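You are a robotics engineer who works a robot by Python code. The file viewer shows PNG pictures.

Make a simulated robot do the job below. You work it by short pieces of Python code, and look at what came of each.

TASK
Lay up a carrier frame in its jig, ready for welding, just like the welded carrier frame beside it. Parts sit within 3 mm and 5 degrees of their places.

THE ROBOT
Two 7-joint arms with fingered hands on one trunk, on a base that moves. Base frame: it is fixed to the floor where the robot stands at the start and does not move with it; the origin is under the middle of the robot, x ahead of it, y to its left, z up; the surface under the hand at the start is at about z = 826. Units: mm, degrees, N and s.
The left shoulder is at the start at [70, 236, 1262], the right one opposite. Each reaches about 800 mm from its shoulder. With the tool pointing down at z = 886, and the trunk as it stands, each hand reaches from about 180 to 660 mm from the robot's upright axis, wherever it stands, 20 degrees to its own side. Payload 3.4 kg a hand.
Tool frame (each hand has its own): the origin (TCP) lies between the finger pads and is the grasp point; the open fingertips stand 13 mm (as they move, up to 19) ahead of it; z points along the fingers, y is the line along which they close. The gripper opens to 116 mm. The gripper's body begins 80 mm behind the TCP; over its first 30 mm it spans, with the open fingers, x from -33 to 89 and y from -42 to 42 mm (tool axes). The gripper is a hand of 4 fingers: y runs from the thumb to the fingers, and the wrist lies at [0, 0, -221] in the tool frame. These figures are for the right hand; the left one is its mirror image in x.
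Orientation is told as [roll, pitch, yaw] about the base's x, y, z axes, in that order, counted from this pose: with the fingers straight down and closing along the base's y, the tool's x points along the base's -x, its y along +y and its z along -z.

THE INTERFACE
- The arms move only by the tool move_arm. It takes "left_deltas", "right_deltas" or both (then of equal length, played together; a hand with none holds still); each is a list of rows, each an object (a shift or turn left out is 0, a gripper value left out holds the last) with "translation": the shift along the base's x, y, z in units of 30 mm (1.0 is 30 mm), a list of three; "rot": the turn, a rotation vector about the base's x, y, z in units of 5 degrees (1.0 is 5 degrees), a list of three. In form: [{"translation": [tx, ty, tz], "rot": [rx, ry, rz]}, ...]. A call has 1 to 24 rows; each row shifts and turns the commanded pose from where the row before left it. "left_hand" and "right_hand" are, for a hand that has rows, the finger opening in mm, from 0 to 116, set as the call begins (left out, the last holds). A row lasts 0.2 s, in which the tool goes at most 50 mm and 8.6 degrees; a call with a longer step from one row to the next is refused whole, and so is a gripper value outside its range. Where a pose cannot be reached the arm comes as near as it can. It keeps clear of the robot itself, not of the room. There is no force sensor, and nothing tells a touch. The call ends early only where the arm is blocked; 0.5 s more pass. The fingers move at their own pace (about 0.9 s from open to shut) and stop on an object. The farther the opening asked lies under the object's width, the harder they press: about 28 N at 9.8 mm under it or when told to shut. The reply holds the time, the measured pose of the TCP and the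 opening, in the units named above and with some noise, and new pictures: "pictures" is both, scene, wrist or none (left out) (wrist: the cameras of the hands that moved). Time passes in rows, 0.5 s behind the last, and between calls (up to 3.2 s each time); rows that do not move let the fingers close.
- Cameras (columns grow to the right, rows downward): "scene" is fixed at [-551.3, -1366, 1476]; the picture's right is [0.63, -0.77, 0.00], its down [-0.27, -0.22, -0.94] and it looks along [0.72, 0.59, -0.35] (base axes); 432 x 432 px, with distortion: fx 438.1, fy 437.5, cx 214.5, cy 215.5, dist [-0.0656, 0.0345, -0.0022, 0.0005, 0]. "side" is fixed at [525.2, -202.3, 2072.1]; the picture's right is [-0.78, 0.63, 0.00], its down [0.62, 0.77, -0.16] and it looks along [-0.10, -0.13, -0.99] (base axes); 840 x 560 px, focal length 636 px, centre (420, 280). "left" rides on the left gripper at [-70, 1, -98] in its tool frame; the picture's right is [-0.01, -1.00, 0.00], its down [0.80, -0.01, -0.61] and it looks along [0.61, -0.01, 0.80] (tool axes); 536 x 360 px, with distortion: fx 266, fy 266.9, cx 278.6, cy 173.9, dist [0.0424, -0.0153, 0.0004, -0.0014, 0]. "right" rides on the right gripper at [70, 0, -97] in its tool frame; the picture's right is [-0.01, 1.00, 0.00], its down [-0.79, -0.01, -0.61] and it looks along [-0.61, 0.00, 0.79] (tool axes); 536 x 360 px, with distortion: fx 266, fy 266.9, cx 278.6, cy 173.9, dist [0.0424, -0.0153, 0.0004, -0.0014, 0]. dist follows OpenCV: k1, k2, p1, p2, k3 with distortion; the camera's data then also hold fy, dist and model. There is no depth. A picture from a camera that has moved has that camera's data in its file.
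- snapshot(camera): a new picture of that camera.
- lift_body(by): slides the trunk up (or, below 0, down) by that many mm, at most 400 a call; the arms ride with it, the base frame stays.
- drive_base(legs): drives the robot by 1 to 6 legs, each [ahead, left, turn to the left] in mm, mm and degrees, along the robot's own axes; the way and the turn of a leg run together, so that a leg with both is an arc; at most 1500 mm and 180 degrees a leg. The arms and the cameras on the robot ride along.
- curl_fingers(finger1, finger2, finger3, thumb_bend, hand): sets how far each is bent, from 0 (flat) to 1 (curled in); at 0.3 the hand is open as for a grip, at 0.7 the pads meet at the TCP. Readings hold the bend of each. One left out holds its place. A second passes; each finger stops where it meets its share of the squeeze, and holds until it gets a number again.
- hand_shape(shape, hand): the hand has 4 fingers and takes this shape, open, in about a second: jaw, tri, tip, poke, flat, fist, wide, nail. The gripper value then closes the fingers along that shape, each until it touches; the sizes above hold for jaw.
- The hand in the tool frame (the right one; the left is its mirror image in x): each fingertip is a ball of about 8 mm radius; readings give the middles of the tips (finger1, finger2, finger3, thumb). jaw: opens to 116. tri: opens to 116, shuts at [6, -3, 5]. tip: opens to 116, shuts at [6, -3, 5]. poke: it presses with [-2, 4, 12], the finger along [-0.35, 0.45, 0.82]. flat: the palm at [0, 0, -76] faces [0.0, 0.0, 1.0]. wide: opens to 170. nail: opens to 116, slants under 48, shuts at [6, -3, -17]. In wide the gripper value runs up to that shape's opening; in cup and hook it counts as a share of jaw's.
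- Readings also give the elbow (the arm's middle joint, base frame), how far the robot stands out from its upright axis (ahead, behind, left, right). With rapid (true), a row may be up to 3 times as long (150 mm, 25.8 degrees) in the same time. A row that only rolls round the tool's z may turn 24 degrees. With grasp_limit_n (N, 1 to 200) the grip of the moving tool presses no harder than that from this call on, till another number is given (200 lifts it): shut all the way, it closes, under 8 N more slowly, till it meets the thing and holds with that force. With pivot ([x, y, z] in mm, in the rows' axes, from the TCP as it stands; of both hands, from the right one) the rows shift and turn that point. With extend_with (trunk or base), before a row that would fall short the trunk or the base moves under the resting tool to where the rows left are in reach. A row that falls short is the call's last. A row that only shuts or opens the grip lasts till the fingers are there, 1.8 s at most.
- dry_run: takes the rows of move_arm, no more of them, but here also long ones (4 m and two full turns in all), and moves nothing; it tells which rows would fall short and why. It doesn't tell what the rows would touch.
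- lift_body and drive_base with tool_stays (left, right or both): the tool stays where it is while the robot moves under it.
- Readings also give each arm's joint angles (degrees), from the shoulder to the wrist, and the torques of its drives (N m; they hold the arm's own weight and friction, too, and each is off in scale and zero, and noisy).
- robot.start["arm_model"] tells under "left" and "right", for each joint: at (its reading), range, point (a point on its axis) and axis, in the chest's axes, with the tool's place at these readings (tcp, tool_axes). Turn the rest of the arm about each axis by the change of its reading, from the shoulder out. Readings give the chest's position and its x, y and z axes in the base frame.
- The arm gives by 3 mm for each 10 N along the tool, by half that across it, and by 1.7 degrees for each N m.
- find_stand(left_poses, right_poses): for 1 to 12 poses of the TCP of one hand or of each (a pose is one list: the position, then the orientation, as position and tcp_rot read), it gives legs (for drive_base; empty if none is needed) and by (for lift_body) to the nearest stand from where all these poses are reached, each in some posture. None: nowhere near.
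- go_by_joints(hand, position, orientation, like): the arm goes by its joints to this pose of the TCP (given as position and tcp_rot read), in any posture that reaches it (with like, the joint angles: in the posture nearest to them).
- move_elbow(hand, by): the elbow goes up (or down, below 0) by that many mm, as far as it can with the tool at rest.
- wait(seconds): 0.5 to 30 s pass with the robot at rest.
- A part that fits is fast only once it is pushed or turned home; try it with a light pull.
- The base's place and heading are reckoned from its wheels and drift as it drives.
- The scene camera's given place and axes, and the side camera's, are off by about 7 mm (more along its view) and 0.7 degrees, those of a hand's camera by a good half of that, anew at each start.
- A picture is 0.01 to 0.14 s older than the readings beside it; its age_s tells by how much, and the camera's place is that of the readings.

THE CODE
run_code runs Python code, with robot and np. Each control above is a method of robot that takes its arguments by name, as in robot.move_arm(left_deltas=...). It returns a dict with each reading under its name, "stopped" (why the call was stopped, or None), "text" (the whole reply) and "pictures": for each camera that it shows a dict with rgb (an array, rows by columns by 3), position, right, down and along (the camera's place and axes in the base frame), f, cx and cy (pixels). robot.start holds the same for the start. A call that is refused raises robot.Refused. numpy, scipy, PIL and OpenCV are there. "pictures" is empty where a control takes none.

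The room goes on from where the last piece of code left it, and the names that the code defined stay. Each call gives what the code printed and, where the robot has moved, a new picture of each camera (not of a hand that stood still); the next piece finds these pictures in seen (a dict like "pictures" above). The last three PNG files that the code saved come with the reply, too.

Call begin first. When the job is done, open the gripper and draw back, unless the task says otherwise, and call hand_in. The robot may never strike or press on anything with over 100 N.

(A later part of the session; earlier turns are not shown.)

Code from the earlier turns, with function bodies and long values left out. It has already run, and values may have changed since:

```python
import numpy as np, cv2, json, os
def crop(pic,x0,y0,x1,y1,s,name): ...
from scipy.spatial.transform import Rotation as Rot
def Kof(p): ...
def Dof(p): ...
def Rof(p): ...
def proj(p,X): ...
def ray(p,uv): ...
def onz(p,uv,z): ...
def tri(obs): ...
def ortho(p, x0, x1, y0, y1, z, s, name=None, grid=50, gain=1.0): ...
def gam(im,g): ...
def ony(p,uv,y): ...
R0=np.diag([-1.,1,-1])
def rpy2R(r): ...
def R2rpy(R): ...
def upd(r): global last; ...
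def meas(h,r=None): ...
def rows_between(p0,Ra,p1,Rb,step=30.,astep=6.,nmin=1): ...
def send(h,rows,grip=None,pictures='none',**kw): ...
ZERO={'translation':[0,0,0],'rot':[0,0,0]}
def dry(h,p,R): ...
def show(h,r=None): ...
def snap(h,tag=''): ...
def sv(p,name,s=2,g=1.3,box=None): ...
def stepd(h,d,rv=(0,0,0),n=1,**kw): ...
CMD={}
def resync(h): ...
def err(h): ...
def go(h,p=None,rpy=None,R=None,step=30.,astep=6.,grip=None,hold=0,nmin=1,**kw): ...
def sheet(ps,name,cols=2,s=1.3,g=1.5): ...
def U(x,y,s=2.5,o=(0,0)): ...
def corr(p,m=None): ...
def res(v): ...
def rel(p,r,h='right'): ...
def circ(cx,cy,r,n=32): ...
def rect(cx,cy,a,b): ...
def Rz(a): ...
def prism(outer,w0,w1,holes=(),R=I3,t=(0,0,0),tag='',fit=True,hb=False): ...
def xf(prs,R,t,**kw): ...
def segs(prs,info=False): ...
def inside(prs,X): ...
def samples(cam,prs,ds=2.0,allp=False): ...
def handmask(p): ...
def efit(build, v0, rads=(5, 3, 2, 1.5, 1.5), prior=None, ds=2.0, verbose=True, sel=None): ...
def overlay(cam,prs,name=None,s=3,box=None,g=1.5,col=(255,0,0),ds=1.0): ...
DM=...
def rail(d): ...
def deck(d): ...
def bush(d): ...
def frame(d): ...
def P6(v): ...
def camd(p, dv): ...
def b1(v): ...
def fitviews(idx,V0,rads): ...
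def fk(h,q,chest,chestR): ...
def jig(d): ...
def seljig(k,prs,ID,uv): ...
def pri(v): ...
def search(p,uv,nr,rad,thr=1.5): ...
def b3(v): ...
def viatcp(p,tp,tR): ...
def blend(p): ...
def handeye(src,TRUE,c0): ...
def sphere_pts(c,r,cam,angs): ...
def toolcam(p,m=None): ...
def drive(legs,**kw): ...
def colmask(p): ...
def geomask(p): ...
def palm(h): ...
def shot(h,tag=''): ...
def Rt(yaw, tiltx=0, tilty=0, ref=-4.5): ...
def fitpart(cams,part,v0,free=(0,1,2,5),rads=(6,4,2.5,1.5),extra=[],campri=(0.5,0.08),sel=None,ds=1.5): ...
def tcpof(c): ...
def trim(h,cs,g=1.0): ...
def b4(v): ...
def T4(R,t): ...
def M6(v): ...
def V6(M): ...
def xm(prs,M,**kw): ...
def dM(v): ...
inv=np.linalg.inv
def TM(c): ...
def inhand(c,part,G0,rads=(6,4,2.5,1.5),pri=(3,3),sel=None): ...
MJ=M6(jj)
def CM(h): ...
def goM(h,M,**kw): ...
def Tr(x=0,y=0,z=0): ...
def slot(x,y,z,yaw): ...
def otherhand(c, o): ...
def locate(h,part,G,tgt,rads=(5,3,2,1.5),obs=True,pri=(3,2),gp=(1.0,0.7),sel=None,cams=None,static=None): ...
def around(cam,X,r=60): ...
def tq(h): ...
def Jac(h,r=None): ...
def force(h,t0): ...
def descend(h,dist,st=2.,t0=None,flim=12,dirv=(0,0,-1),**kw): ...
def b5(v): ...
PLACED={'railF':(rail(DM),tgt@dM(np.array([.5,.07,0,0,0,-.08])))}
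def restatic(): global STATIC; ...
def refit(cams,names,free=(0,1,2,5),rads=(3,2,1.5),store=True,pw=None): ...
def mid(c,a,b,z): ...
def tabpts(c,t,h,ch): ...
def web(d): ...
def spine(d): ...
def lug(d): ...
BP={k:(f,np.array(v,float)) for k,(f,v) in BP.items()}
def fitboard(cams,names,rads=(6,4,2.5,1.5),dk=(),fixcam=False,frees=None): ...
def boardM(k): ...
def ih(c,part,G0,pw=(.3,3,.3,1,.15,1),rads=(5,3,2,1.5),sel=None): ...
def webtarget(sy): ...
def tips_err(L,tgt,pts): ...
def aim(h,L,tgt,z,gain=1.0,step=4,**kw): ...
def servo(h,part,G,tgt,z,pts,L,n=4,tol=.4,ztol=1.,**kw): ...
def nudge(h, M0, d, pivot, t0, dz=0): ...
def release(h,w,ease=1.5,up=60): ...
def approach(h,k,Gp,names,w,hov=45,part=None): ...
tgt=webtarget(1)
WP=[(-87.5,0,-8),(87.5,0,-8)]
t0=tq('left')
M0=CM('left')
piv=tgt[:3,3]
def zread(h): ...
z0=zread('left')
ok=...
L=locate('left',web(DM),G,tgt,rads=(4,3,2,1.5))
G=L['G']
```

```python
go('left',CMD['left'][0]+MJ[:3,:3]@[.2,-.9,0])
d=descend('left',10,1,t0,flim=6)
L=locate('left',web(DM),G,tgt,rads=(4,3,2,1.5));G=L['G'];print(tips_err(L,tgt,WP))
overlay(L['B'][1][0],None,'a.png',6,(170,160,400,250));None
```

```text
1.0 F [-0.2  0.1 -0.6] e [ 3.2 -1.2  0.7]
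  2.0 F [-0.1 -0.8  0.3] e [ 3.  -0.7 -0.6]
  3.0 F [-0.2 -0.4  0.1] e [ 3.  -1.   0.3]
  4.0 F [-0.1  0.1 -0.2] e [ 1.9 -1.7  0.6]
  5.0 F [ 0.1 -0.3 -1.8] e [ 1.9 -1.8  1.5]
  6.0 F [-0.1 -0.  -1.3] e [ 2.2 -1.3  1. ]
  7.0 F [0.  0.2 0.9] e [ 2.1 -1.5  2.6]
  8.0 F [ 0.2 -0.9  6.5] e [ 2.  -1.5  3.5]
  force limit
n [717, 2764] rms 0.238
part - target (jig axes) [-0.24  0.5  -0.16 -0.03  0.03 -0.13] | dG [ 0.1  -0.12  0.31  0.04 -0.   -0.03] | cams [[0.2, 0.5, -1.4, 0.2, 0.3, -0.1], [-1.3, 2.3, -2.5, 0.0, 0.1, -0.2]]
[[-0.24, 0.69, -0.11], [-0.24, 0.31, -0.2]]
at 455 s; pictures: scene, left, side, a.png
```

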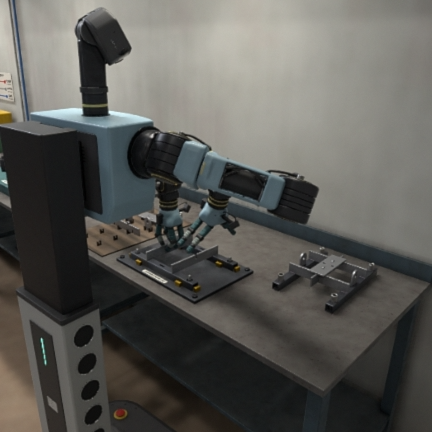

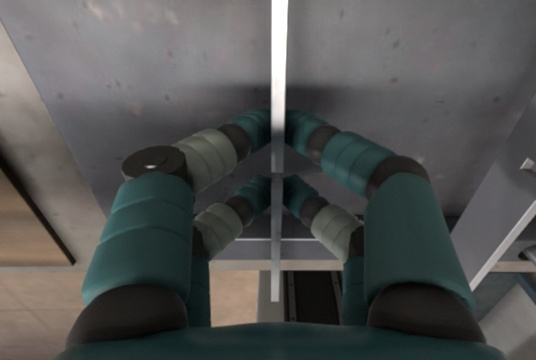

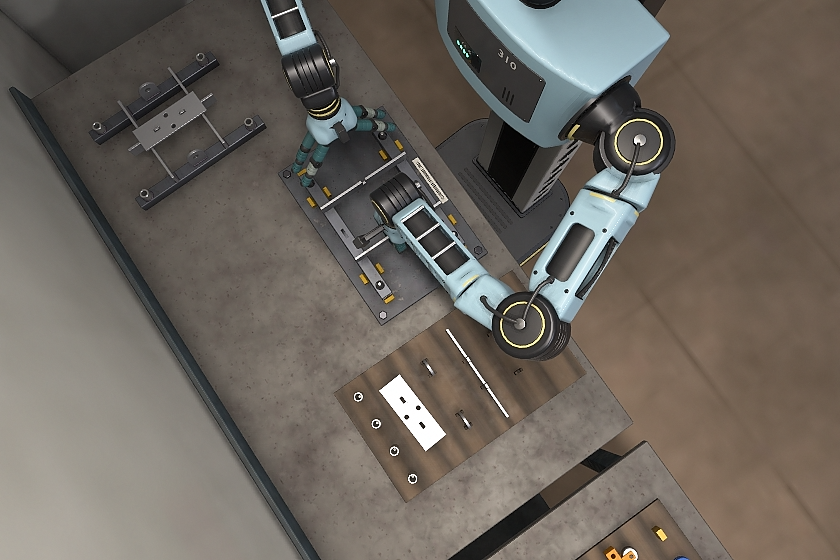

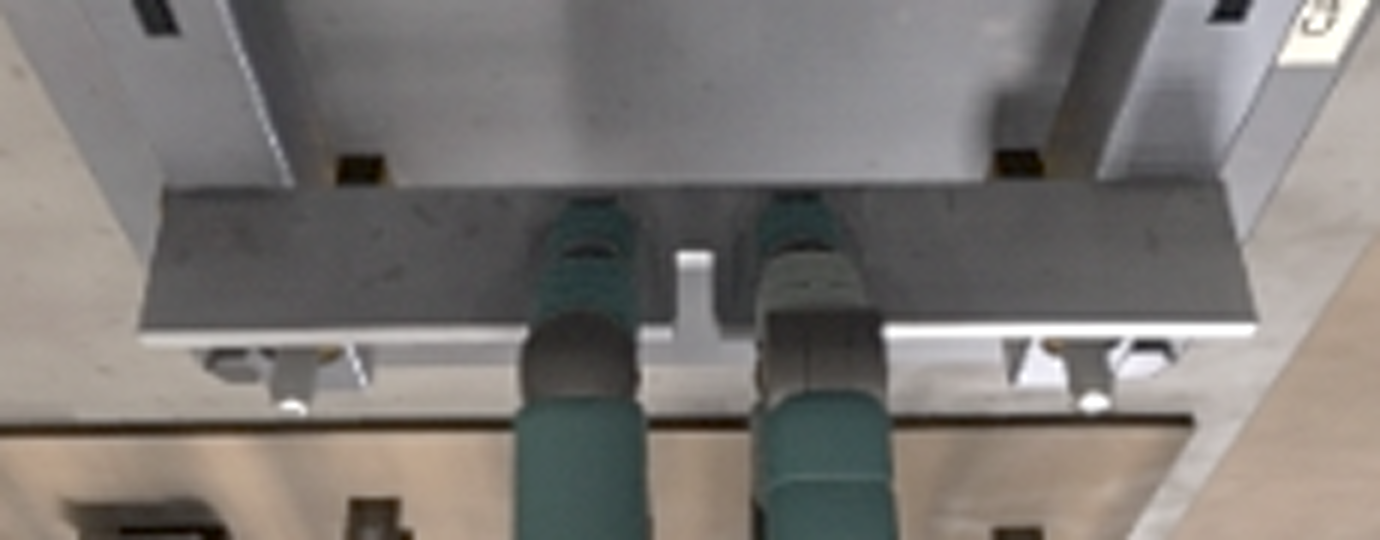

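```python
release('left',26)
PLACED['webL']=(web(DM),L['M']);restatic()
def obs_pose(X,yaw,d,z,tilt=18):
    return np.r_[np.array(X[:2])-d*np.array([np.cos(np.radians(yaw)),np.sin(np.radians(yaw))]),z],Rz(yaw)@Rot.from_euler('y',-tilt,degrees=True).as_matrix()@R0
go('left',[380,-380,970],step=20)
p,R=obs_pose(MJ[:3,3],140,175,945);print(dry('right',p,R)[:150])
go('right',[430,-640,975],R=Rt(100,10,0),step=20);go('right',p,R=R,step=20);show('right')
go('left',[365,-440,965],R=Rt(85.7,12,0),grip=116,step=20)
c1=shot('left');cr=shot('right');cr['mask']|=otherhand(cr,c1);c1['mask']|=otherhand(c1,cr)
B=refit([c1,cr],['webR','webL','railF','railN'],free=(0,1,2,5),rads=(4,3,2,1.5));overlay(*B[0],'a.png',2.5,g=1.2);overlay(*B[1],'c.png',2.5)
GS=T4(np.diag([-1.,1,-1]),[0,0,-7.5])
go('left',[420,-160,960],R=Rt(85.7),grip=26,step=25)
BP['spine'][1][2]=864.2
def approach(h,k,Gp,w,hov=45):
    goM(h,Tr(z=hov)@boardM(k)@inv(Gp),grip=w,step=15);c1=shot(h)
    B=fitboard([c1],[k],rads=(4,2.5,1.5),frees={k:[0,1,5]});trim(h,[B[0][0]],.7)
    goM(h,boardM(k)@inv(Gp),step=8);c2=shot(h);print(err(h));show(h)
    G=ih(c2,BP[k][0](DM),inv(TM(c2))@boardM(k),pw=(.15,3,.15,1,.1,1))
    overlay(toolcam(c2['raw']),xm(BP[k][0](DM),G),'b.png',2.5,g=1.2)
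    return G,c2
G,c2=approach('left','spine',GS,26)
```

```text
every row is in reach
right fingertips at the last pose, as now bent (base frame): [[452.0, -700.0, 952.0], [424.0, -677.0, 964.0], [547.0, -531.0, 96
right [496.2, -613.6, 943.7] [-0.4, -18.0, 139.9] grip 170.0 q [68.5, 36.7, -78.8, 85.2, -89.0, 87.1, -3.4] elb [319.0, -862.5, 1183.7] chest [31.3, -486.1, 1263.9]
n [2570, 2828] rms 0.227
webR [ -0.65 -59.42  24.92   1.08  -0.     0.42]
webL [-5.400e-01  6.037e+01  2.515e+01 -2.000e-02  3.000e-02  9.000e-02]
railF [8.72e+01 7.00e-02 7.00e-01 0.00e+00 0.00e+00 8.99e+01]
railN [-88.17  -0.27  -0.26   0.     0.    89.8 ]
cams [[-0.9, 1.9, -0.4, 0.0, 0.0, -0.1], [-2.1, 1.0, -1.4, -0.1, 0.0, -0.2]]
n [565] rms 0.306
spine [ 419.5 -135.1  864.2    0.     0.    85.5]
{} [[0.0, 0.0, -0.4, 0.0, -0.1, 0.0]]
trim left [ 3.72 -3.21  0.31] [-0.01 -0.14 -0.24]
(array([ 1.41393493, -1.02923118,  1.1       ]), array([0.        , 0.        , 0.03978817]))
left [420.9, -136.1, 857.8] [0.0, 0.0, 85.5] grip 25.5 q [74.2, 74.0, -105.4, 108.0, -105.0, 62.5, 33.7] elb [193.1, 3.4, 1227.6] chest [30.8, -485.5, 1261.5]
in hand [-1.2400e+00  1.5300e+00 -6.4600e+00  1.7991e+02  9.0000e-02  1.7978e+02] d [-0.21 -0.63 -0.   -0.04 -0.01  0.28]
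at 477 s; pictures: scene, right, left, side, a.png, c.png, b.png
```

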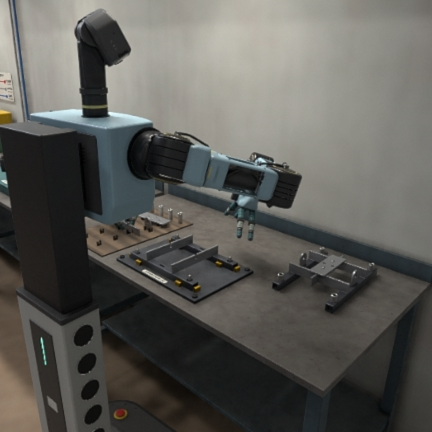

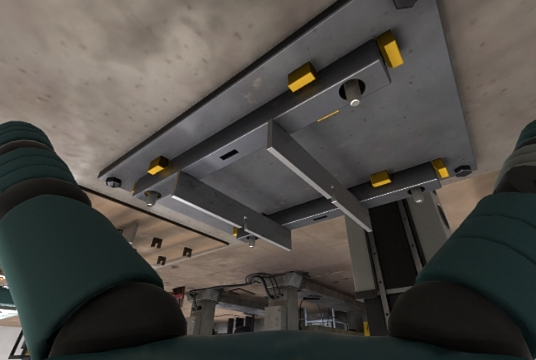

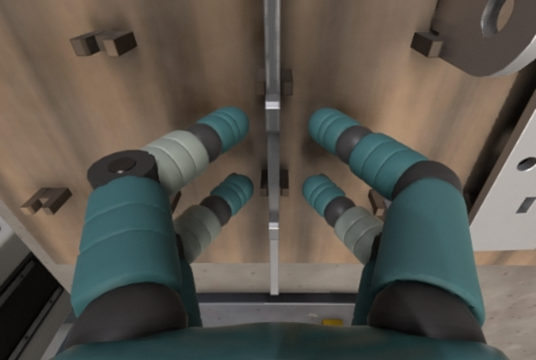

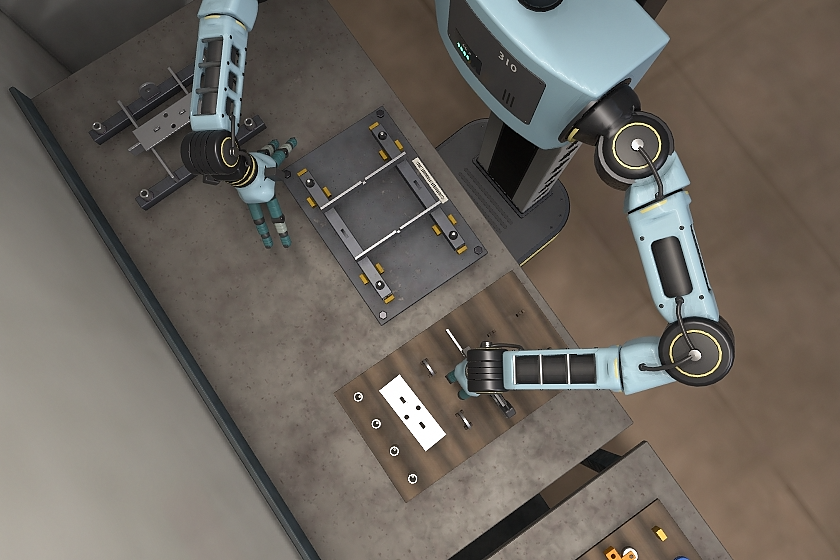

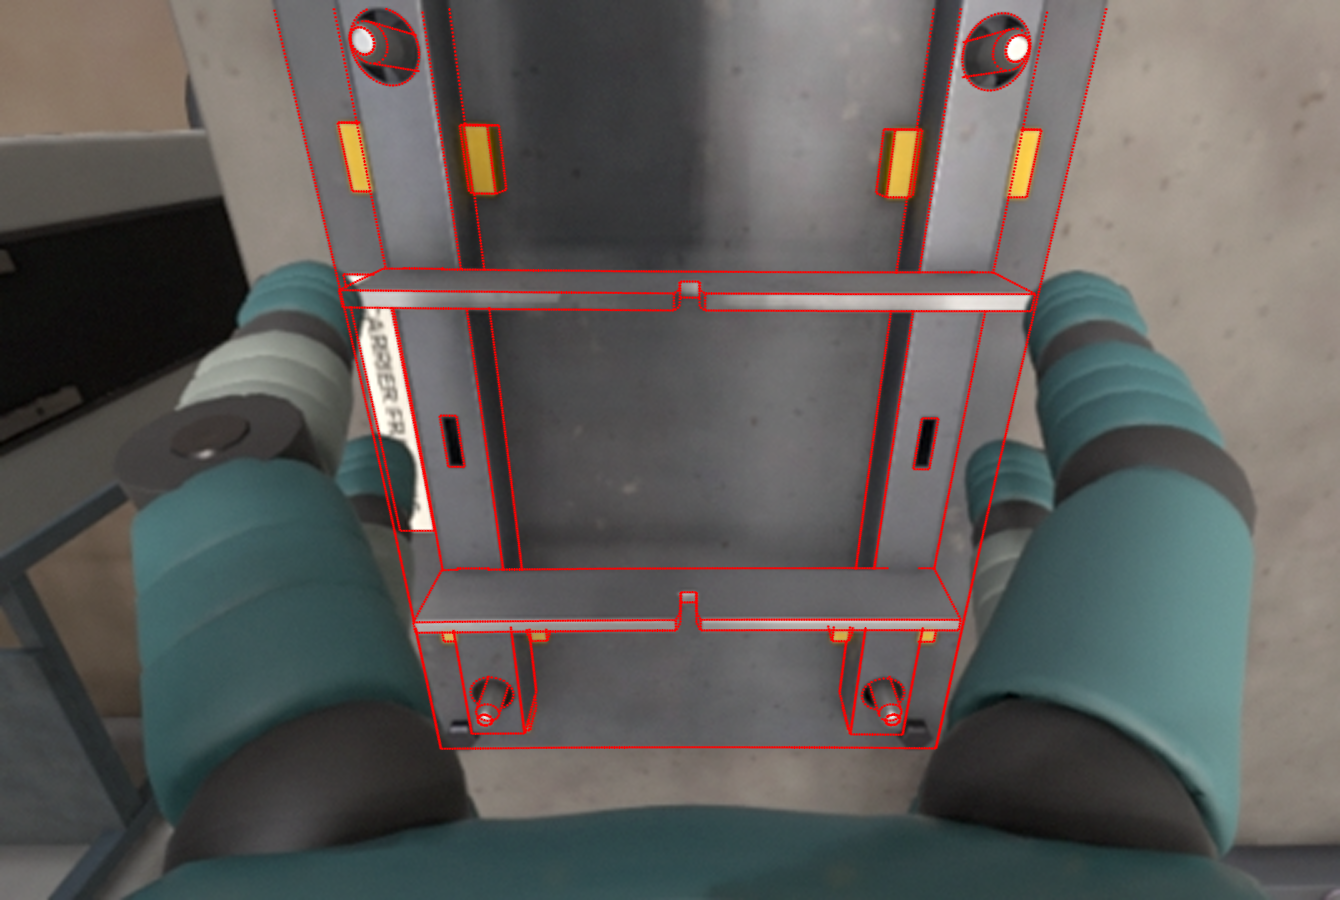

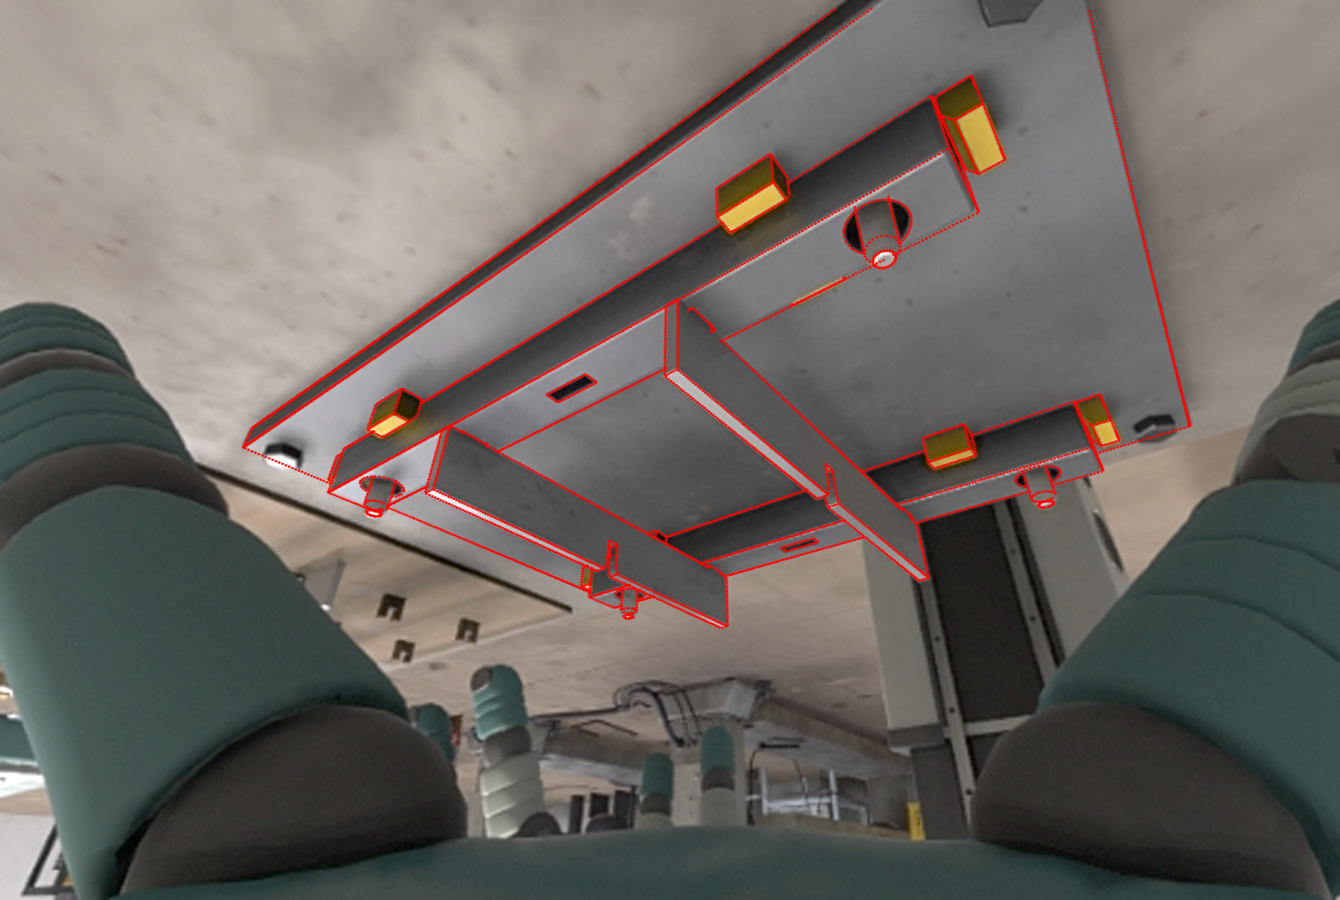

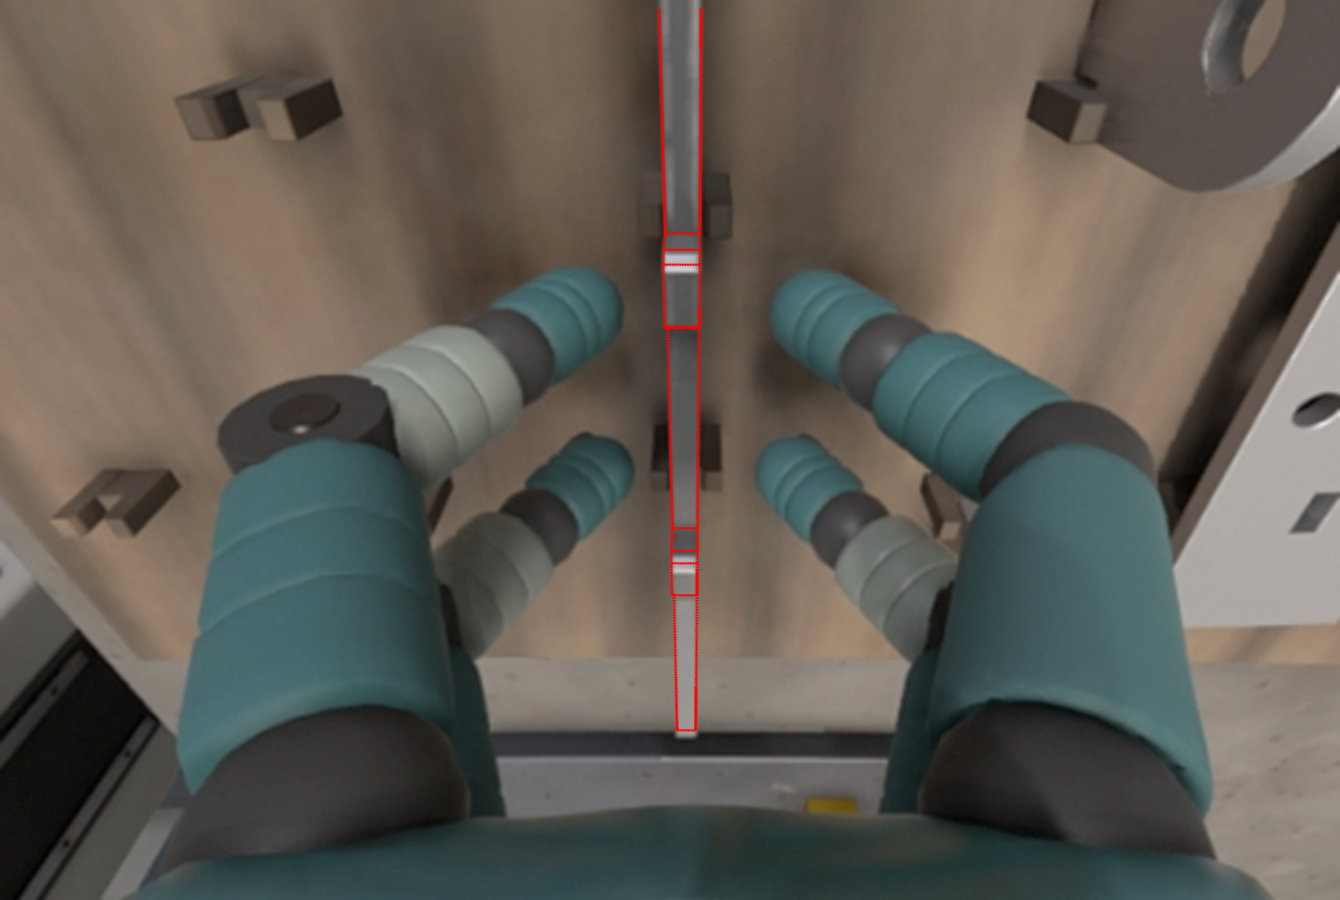

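```python
for k,sx in(('railF',1),('railN',-1)): PLACED[k]=(rail(DM),slot(sx*87.5-.3,0.1,0,90))
for k,sy in(('webR',-1),('webL',1)): PLACED[k]=(web(DM),slot(-.5,sy*60+.3,25,0.2))
cT=[c1,cr];B=refit(cT,['webR','webL','railF','railN'],free=(0,1,5),rads=(2,1.5))
def center(h,G,x=0,y=0):
    R=CMD[h][1];go(h,CMD[h][0]+R[:,0]*(G[0,3]-x)*.8+R[:,1]*(G[1,3]-y)*.8)
center('left',G);c2=shot('left');G=ih(c2,spine(DM),inv(TM(c2))@boardM('spine'),pw=(.15,3,.15,1,.1,1));t0=tq('left')
r=send('left',[ZERO]*5,grip=0);print(r['left_grip_width'],r['left_fingertips'],force('left',t0).round(1))
assert descend('left',20,5,t0,dirv=(0,0,1),flim=9)==20
c3=shot('left');G=ih(c3,spine(DM),G,pw=(.15,3,.15,1,.1,1));del BP['spine']
go('left',CMD['left'][0]+[0,0,75],step=15)
def spinetarget():
    a,b=[(PLACED[k][1]@np.array([0,0,25,1]))[:3] for k in('webR','webL')];d=b-a;m=(a+b)/2;print('web distance',np.linalg.norm(d).round(2))
    return T4(Rz(np.degrees(np.arctan2(d[1],d[0]))),[m[0],m[1],MJ[2,3]+55])
tgt=spinetarget()
goM('left',Tr(z=70)@tgt@inv(G),step=25);show('left')
goM('left',Tr(z=42)@tgt@inv(G),step=8)
L=locate('left',spine(DM),G,tgt,rads=(6,4,3,2,1.5),gp=(1,1));G=L['G']
overlay(*L['B'][0],'a.png',2.5,g=1.2);overlay(*L['B'][1],'b.png',4.5,(130,80,430,300));None
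```

```text
n [2588, 2830] rms 0.229
webR [ -0.52 -59.86  25.     0.     0.     0.31]
webL [-0.52 60.36 25.    0.    0.   -0.  ]
railF [87.15  0.25  0.    0.    0.   89.81]
railN [-8.821e+01  8.000e-02  0.000e+00  0.000e+00  0.000e+00  8.973e+01]
cams [[-0.8, 1.9, -0.4, 0.0, 0.0, -0.1], [-2.3, 1.0, -2.7, 0.0, 0.1, -0.2]]
in hand [-1.7000e-01 -3.6000e-01 -6.9800e+00 -1.7987e+02 -1.0000e-02  1.7973e+02] d [ 0.08 -0.33 -0.04  0.15  0.08  0.31]
2.2 [[-18.9, 7.6, 3.8], [19.2, 6.6, 3.9], [19.3, -6.9, 4.2], [-17.9, -6.8, 3.2]] [ 0.4  0.  -2.7]
  5.0 F [-0.  -0.7 -3.5] e [ 1.  -1.8  1.7]
  10.0 F [ 0.2 -0.  -1.8] e [0.7 0.2 0.9]
  15.0 F [ 0.2 -0.1 -1.8] e [0.2 1.  1. ]
  20.0 F [-0.3 -0.1 -0.2] e [ 0.7 -0.   2.3]
in hand [ 4.0000e-02 -2.3000e-01 -7.1200e+00 -1.7998e+02 -6.0000e-02  1.7993e+02] d [-0.21  0.13  0.13 -0.11  0.05 -0.21]
web distance 120.22
left [362.5, -500.1, 949.4] [0.0, 0.0, 85.5] grip 2.2 q [78.0, 16.9, -96.5, 111.2, -104.6, 85.0, 90.9] elb [359.5, -197.8, 1204.2] chest [32.4, -486.4, 1264.8]
n [1352, 2903] rms 0.257
part - target (jig axes) [ 0.52  1.74 43.05 -0.25 -0.53 -1.15] | dG [ 0.93 -0.37  1.34 -0.61  0.19 -0.78] | cams [[-0.9, 1.4, -0.5, -0.0, 0.1, -0.3], [-1.5, 0.8, -2.0, -0.1, 0.2, -0.2]]
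at 493 s; pictures: scene, left, side, a.png, b.png
```

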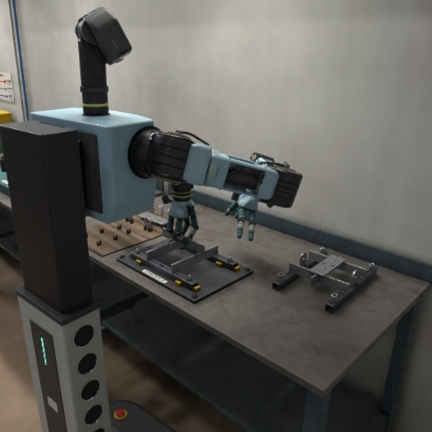

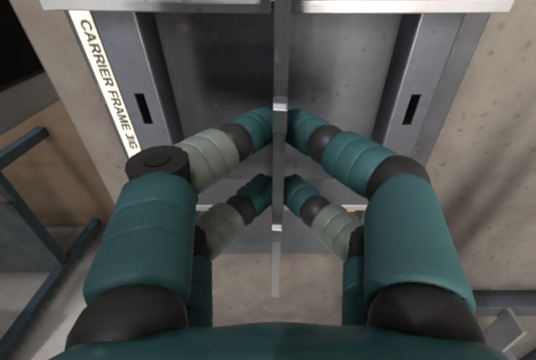

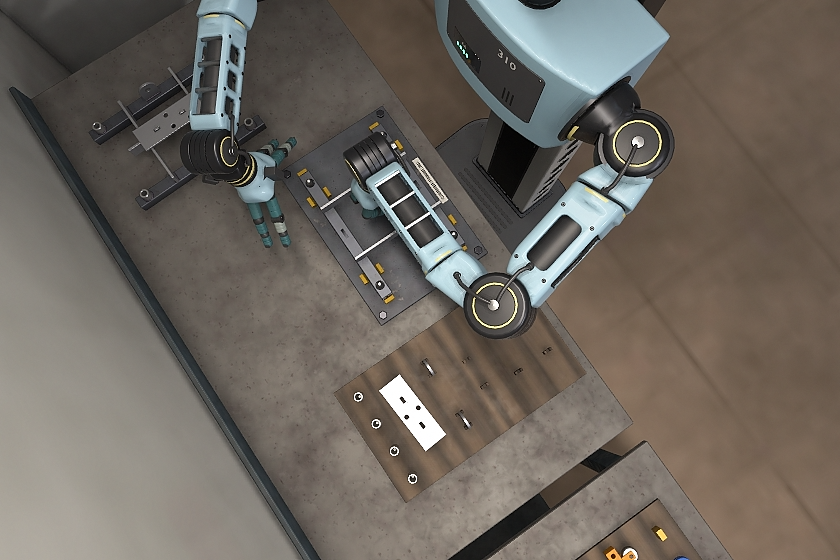

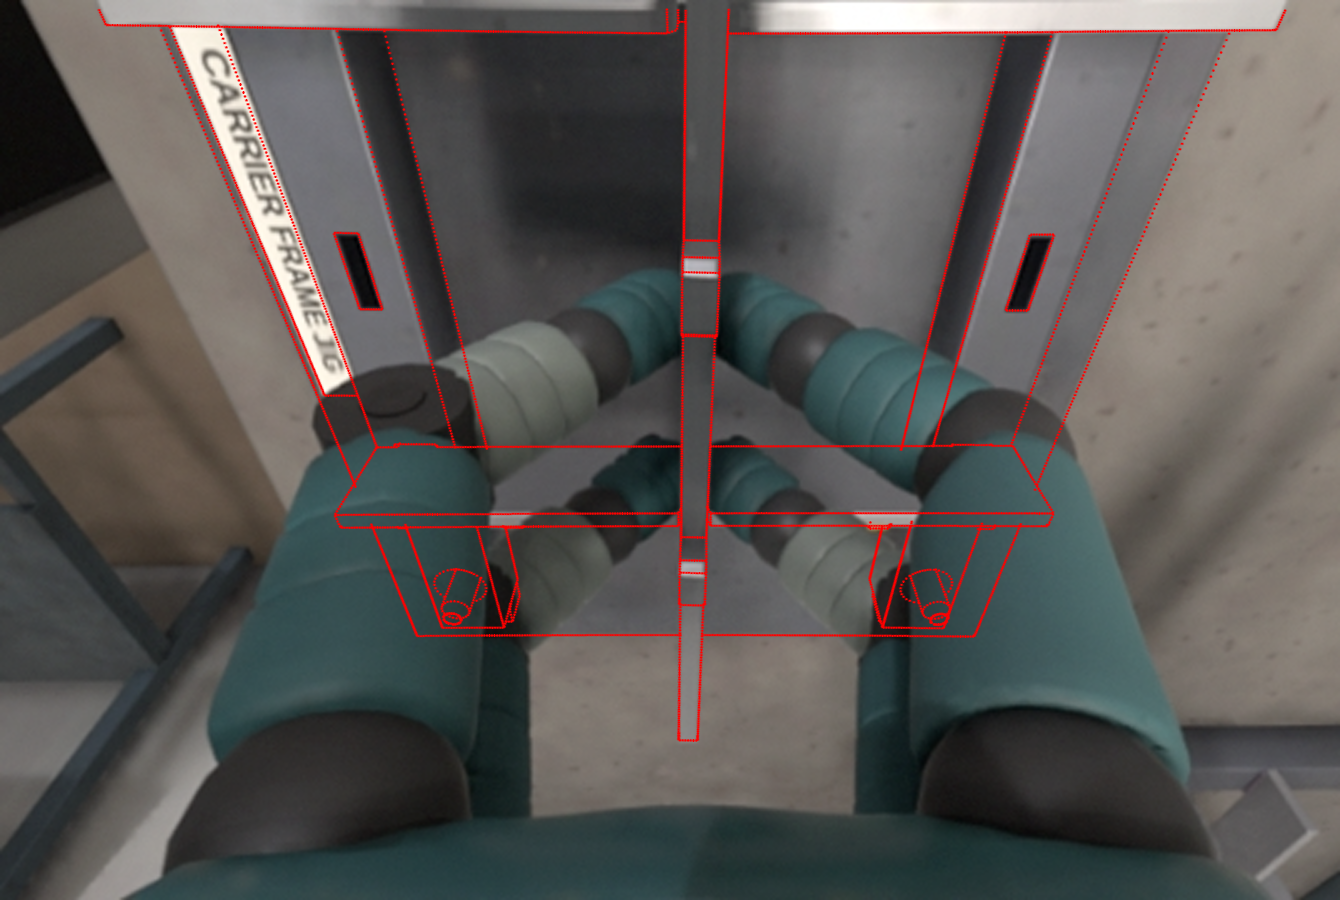

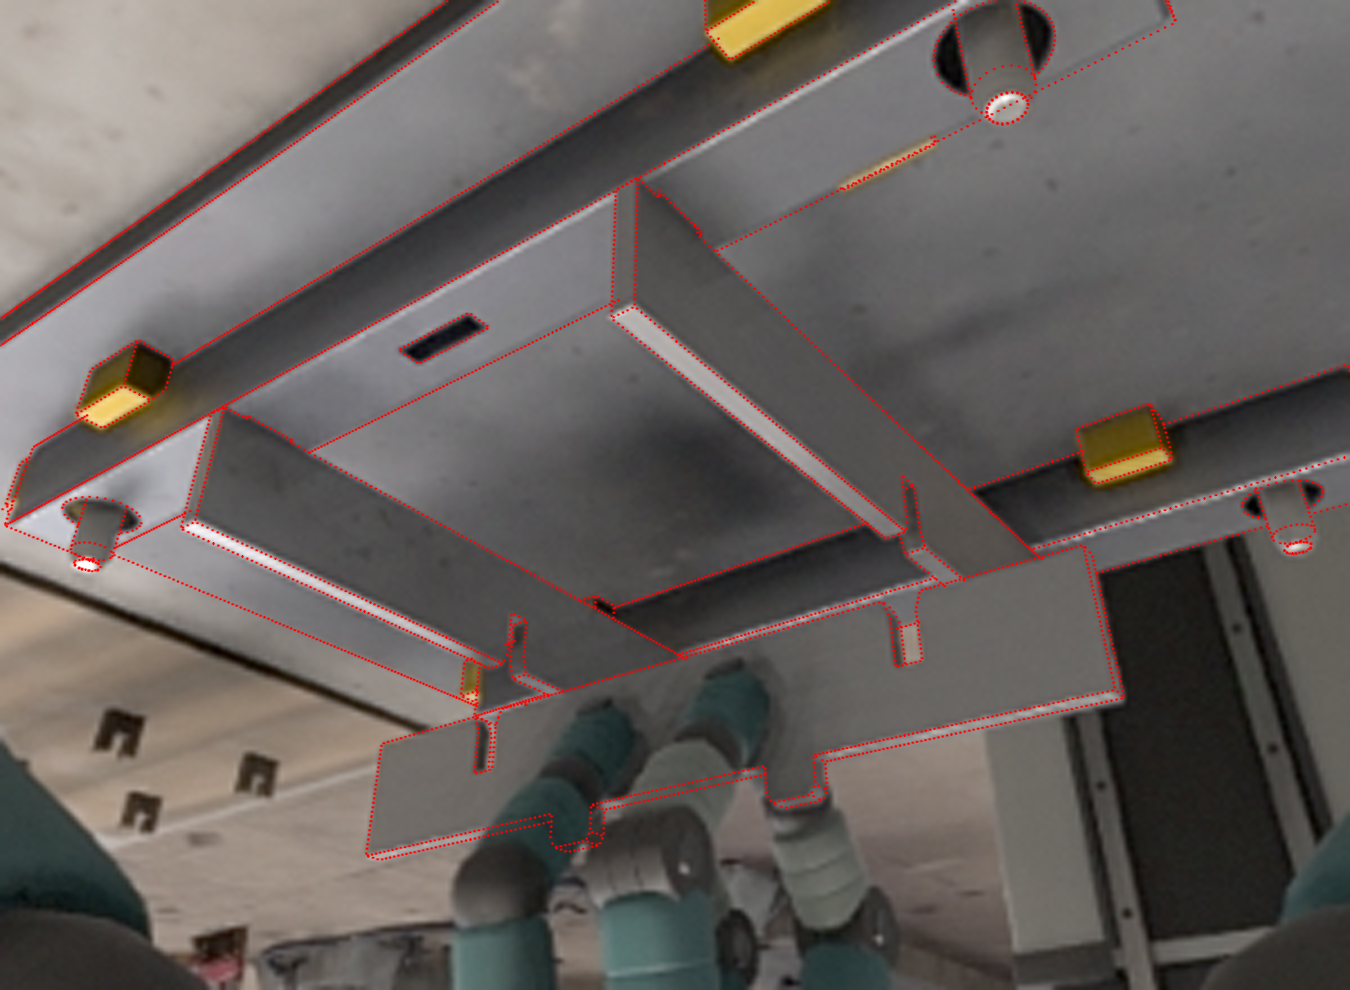

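```python
SP=[(-60,0,-22),(60,0,-22)]
L,G=servo('left',spine(DM),G,tgt,32,SP,L,n=3,tol=.5)
aim('left',L,tgt,30,gain=.5);t0=tq('left')
d=descend('left',12,3,t0,flim=4.5)
L=locate('left',spine(DM),G,tgt,rads=(4,3,2,1.5));G=L['G'];print(tips_err(L,tgt,SP))
if d==12:
    aim('left',L,tgt,16.5,gain=.6);d=descend('left',21,1.5,t0,flim=6)
    L=locate('left',spine(DM),G,tgt,rads=(4,3,2,1.5));G=L['G'];print(tips_err(L,tgt,SP))
overlay(*L['B'][1],'b.png',6,(170,130,410,270));overlay(L['B'][1][0],None,'a.png',6,(170,130,410,270));None
```

```text
n [1367, 2783] rms 0.236
part - target (jig axes) [-0.41  0.14 32.21 -0.11 -0.09  0.23] | dG [ 0.15 -0.    0.13  0.09 -0.13 -0.01] | cams [[-0.3, 1.3, -0.6, -0.1, 0.1, -0.2], [-1.9, 0.6, -2.3, -0.0, 0.1, -0.2]]
   tips [[-0.13, 0.1, 32.32], [-0.61, 0.1, 32.1]]
n [1363, 2774] rms 0.241
part - target (jig axes) [-0.78 -0.33 31.05 -0.13 -0.07  0.21] | dG [ 0.    0.02  0.03  0.05  0.01 -0.02] | cams [[-0.9, 1.2, -0.6, -0.1, 0.1, -0.3], [-1.8, 0.6, -2.1, -0.1, 0.1, -0.2]]
   tips [[-0.53, -0.38, 31.18], [-0.97, -0.38, 30.91]]
n [1358, 2776] rms 0.241
part - target (jig axes) [-0.33 -0.14 32.    0.23  0.38  0.21] | dG [-0.   -0.01  0.03  0.05  0.05 -0.  ] | cams [[0.0, 1.6, -0.8, -0.1, 0.1, -0.3], [-1.6, 0.8, -1.8, -0.1, 0.1, -0.2]]
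   tips [[-0.26, -0.06, 31.76], [-0.69, -0.06, 32.24]]
  3.0 F [-0.1  0.   1.3] e [ 1.9 -1.1  0.3]
  6.0 F [-0.  -0.1  0.7] e [-0.2 -1.  -0. ]
  9.0 F [0.1 0.3 1.4] e [ 0.5 -0.7  1. ]
  12.0 F [-0.1  0.1 -0.1] e [-0.  -1.9  0.7]
n [1466, 2629] rms 0.249
part - target (jig axes) [ 0.21 -0.37 18.76 -0.17 -0.09 -0.35] | dG [-0.04  0.04 -0.   -0.17  0.08 -0.06] | cams [[-0.5, 2.7, -0.6, -0.1, 0.1, -0.2], [-1.4, 0.8, -1.9, -0.1, 0.2, -0.1]]
[[-0.12, -0.43, 18.94], [0.61, -0.43, 18.58]]
  1.5 F [ 0.  -0.1 -0.3] e [-0.3 -1.3 -0. ]
  3.0 F [0.  0.2 0.3] e [ 0.5 -1.2  0.2]
  4.5 F [-0.  -0.   0.5] e [-1.3 -2.   2.5]
  6.0 F [-0.2  0.2  0.1] e [ 1.3 -1.4 -0.2]
  7.5 F [0.  0.3 1.2] e [ 1.4 -2.2 -1.1]
  9.0 F [-0.   0.8 -0.3] e [ 1.4 -2.2  0.3]
  10.5 F [0.1 0.6 0.4] e [-0.2 -2.4  0.3]
  12.0 F [0.1 0.  1.1] e [-0.3 -0.2  0.3]
  13.5 F [-0.1  0.   0.7] e [ 0.6 -0.6 -0.1]
  15.0 F [-0.1 -0.1  0.3] e [-0.  -1.  -0.3]
  16.5 F [ 0.  -0.4  1.3] e [-0.4 -1.8  0.3]
  18.0 F [-0.2 -0.3  1.5] e [-0.3 -1.8  1.3]
  19.5 F [-0.9  0.6  7. ] e [ 1.2 -1.1  2.9]
  force limit
n [1651, 2591] rms 0.249
part - target (jig axes) [ 0.09 -0.2  -0.18 -0.1   0.22  0.44] | dG [-0.06 -0.1   0.23  0.22  0.06  0.14] | cams [[-1.4, 1.6, -0.6, -0.1, 0.2, -0.1], [-1.3, 0.8, -1.9, -0.1, 0.2, -0.1]]
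[[0.47, -0.24, -0.08], [-0.46, -0.24, -0.29]]
at 511 s; pictures: scene, left, side, b.png, a.png
```

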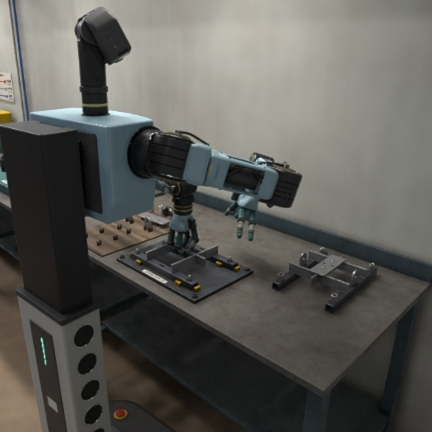

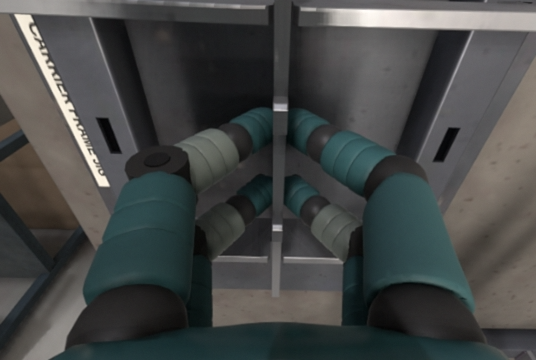

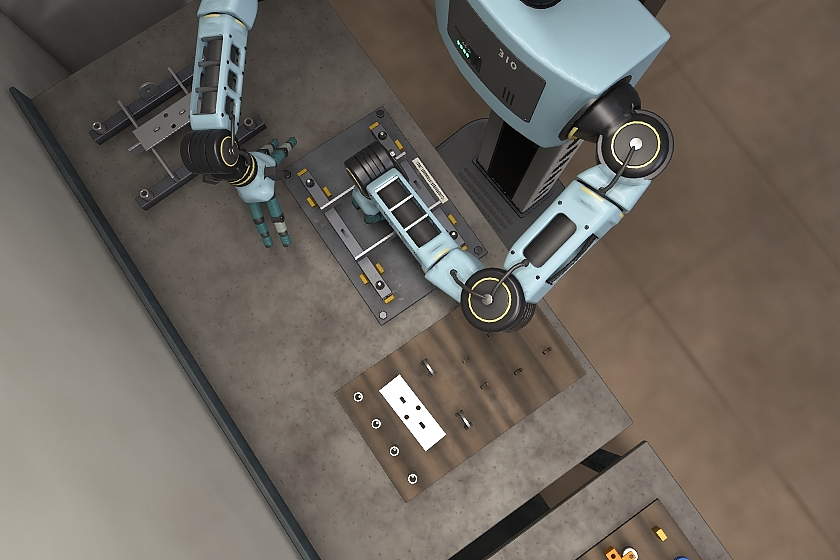

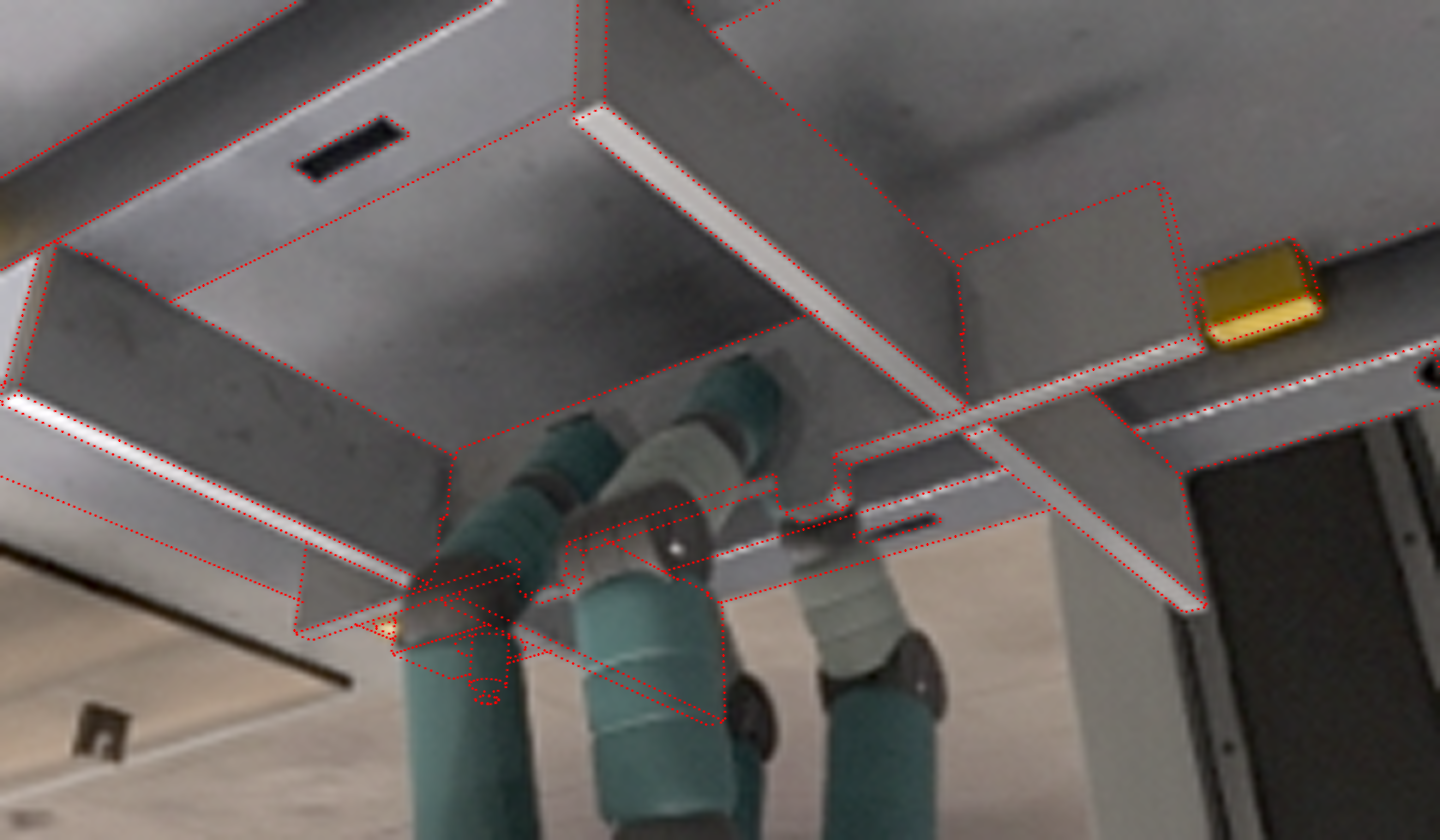

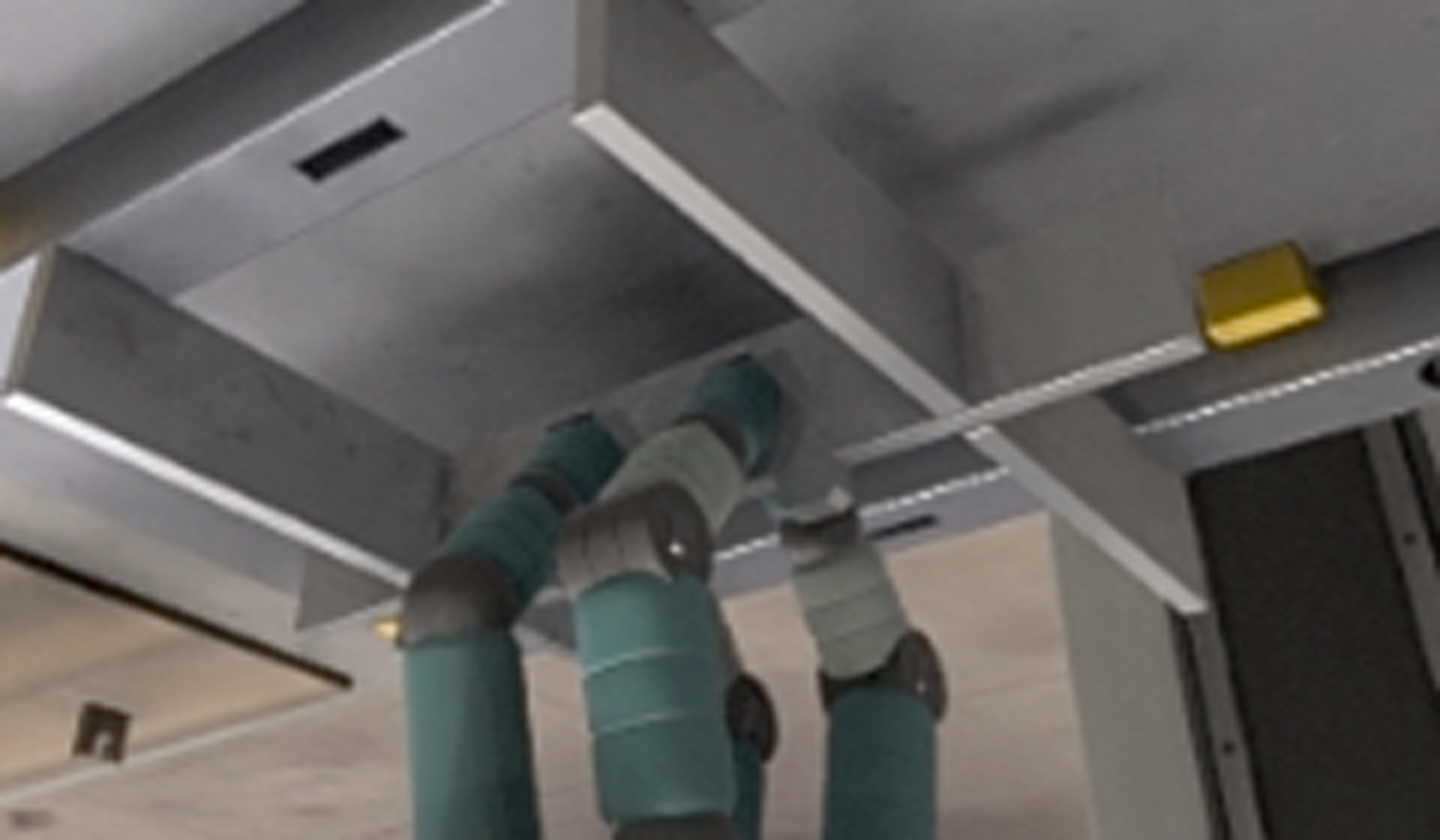

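```python
release('left',26,up=75)
PLACED['spine']=(spine(DM),tgt@dM(np.array([-.1,0,0,0,0,.2])));restatic()
GL=T4(np.diag([-1.,1,-1]),[-19,0,16+4.5])
go('left',[470,-230,960],R=Rt(85.7),step=25)
G,c2=approach('left','lug2',GL,24,hov=48)
```

```text
n [106] rms 0.151
lug2 [ 485.3 -199.7  833.6    0.     0.    85.8]
{} [[0.0, 0.0, -0.1, -0.0, -0.0, 0.0]]
trim left [-0.24 -0.98  0.18] [0.04 0.1  0.23]
(array([ 1.10899377, -0.11653114, -0.45566446]), array([ 0.        ,  0.        , -0.04864254]))
left [485.0, -218.8, 853.6] [0.0, 0.0, 85.8] grip 23.2 q [70.6, 54.5, -98.5, 95.8, -104.8, 67.3, 40.9] elb [262.7, -42.7, 1200.2] chest [31.4, -486.4, 1264.7]
in hand [-1.9100e+01  1.2400e+00  2.0100e+01 -1.7990e+02  3.0000e-02 -1.7974e+02] d [ 0.07 -0.1   0.05  0.11 -0.01 -0.31]
at 523 s; pictures: scene, left, side, b.png
```

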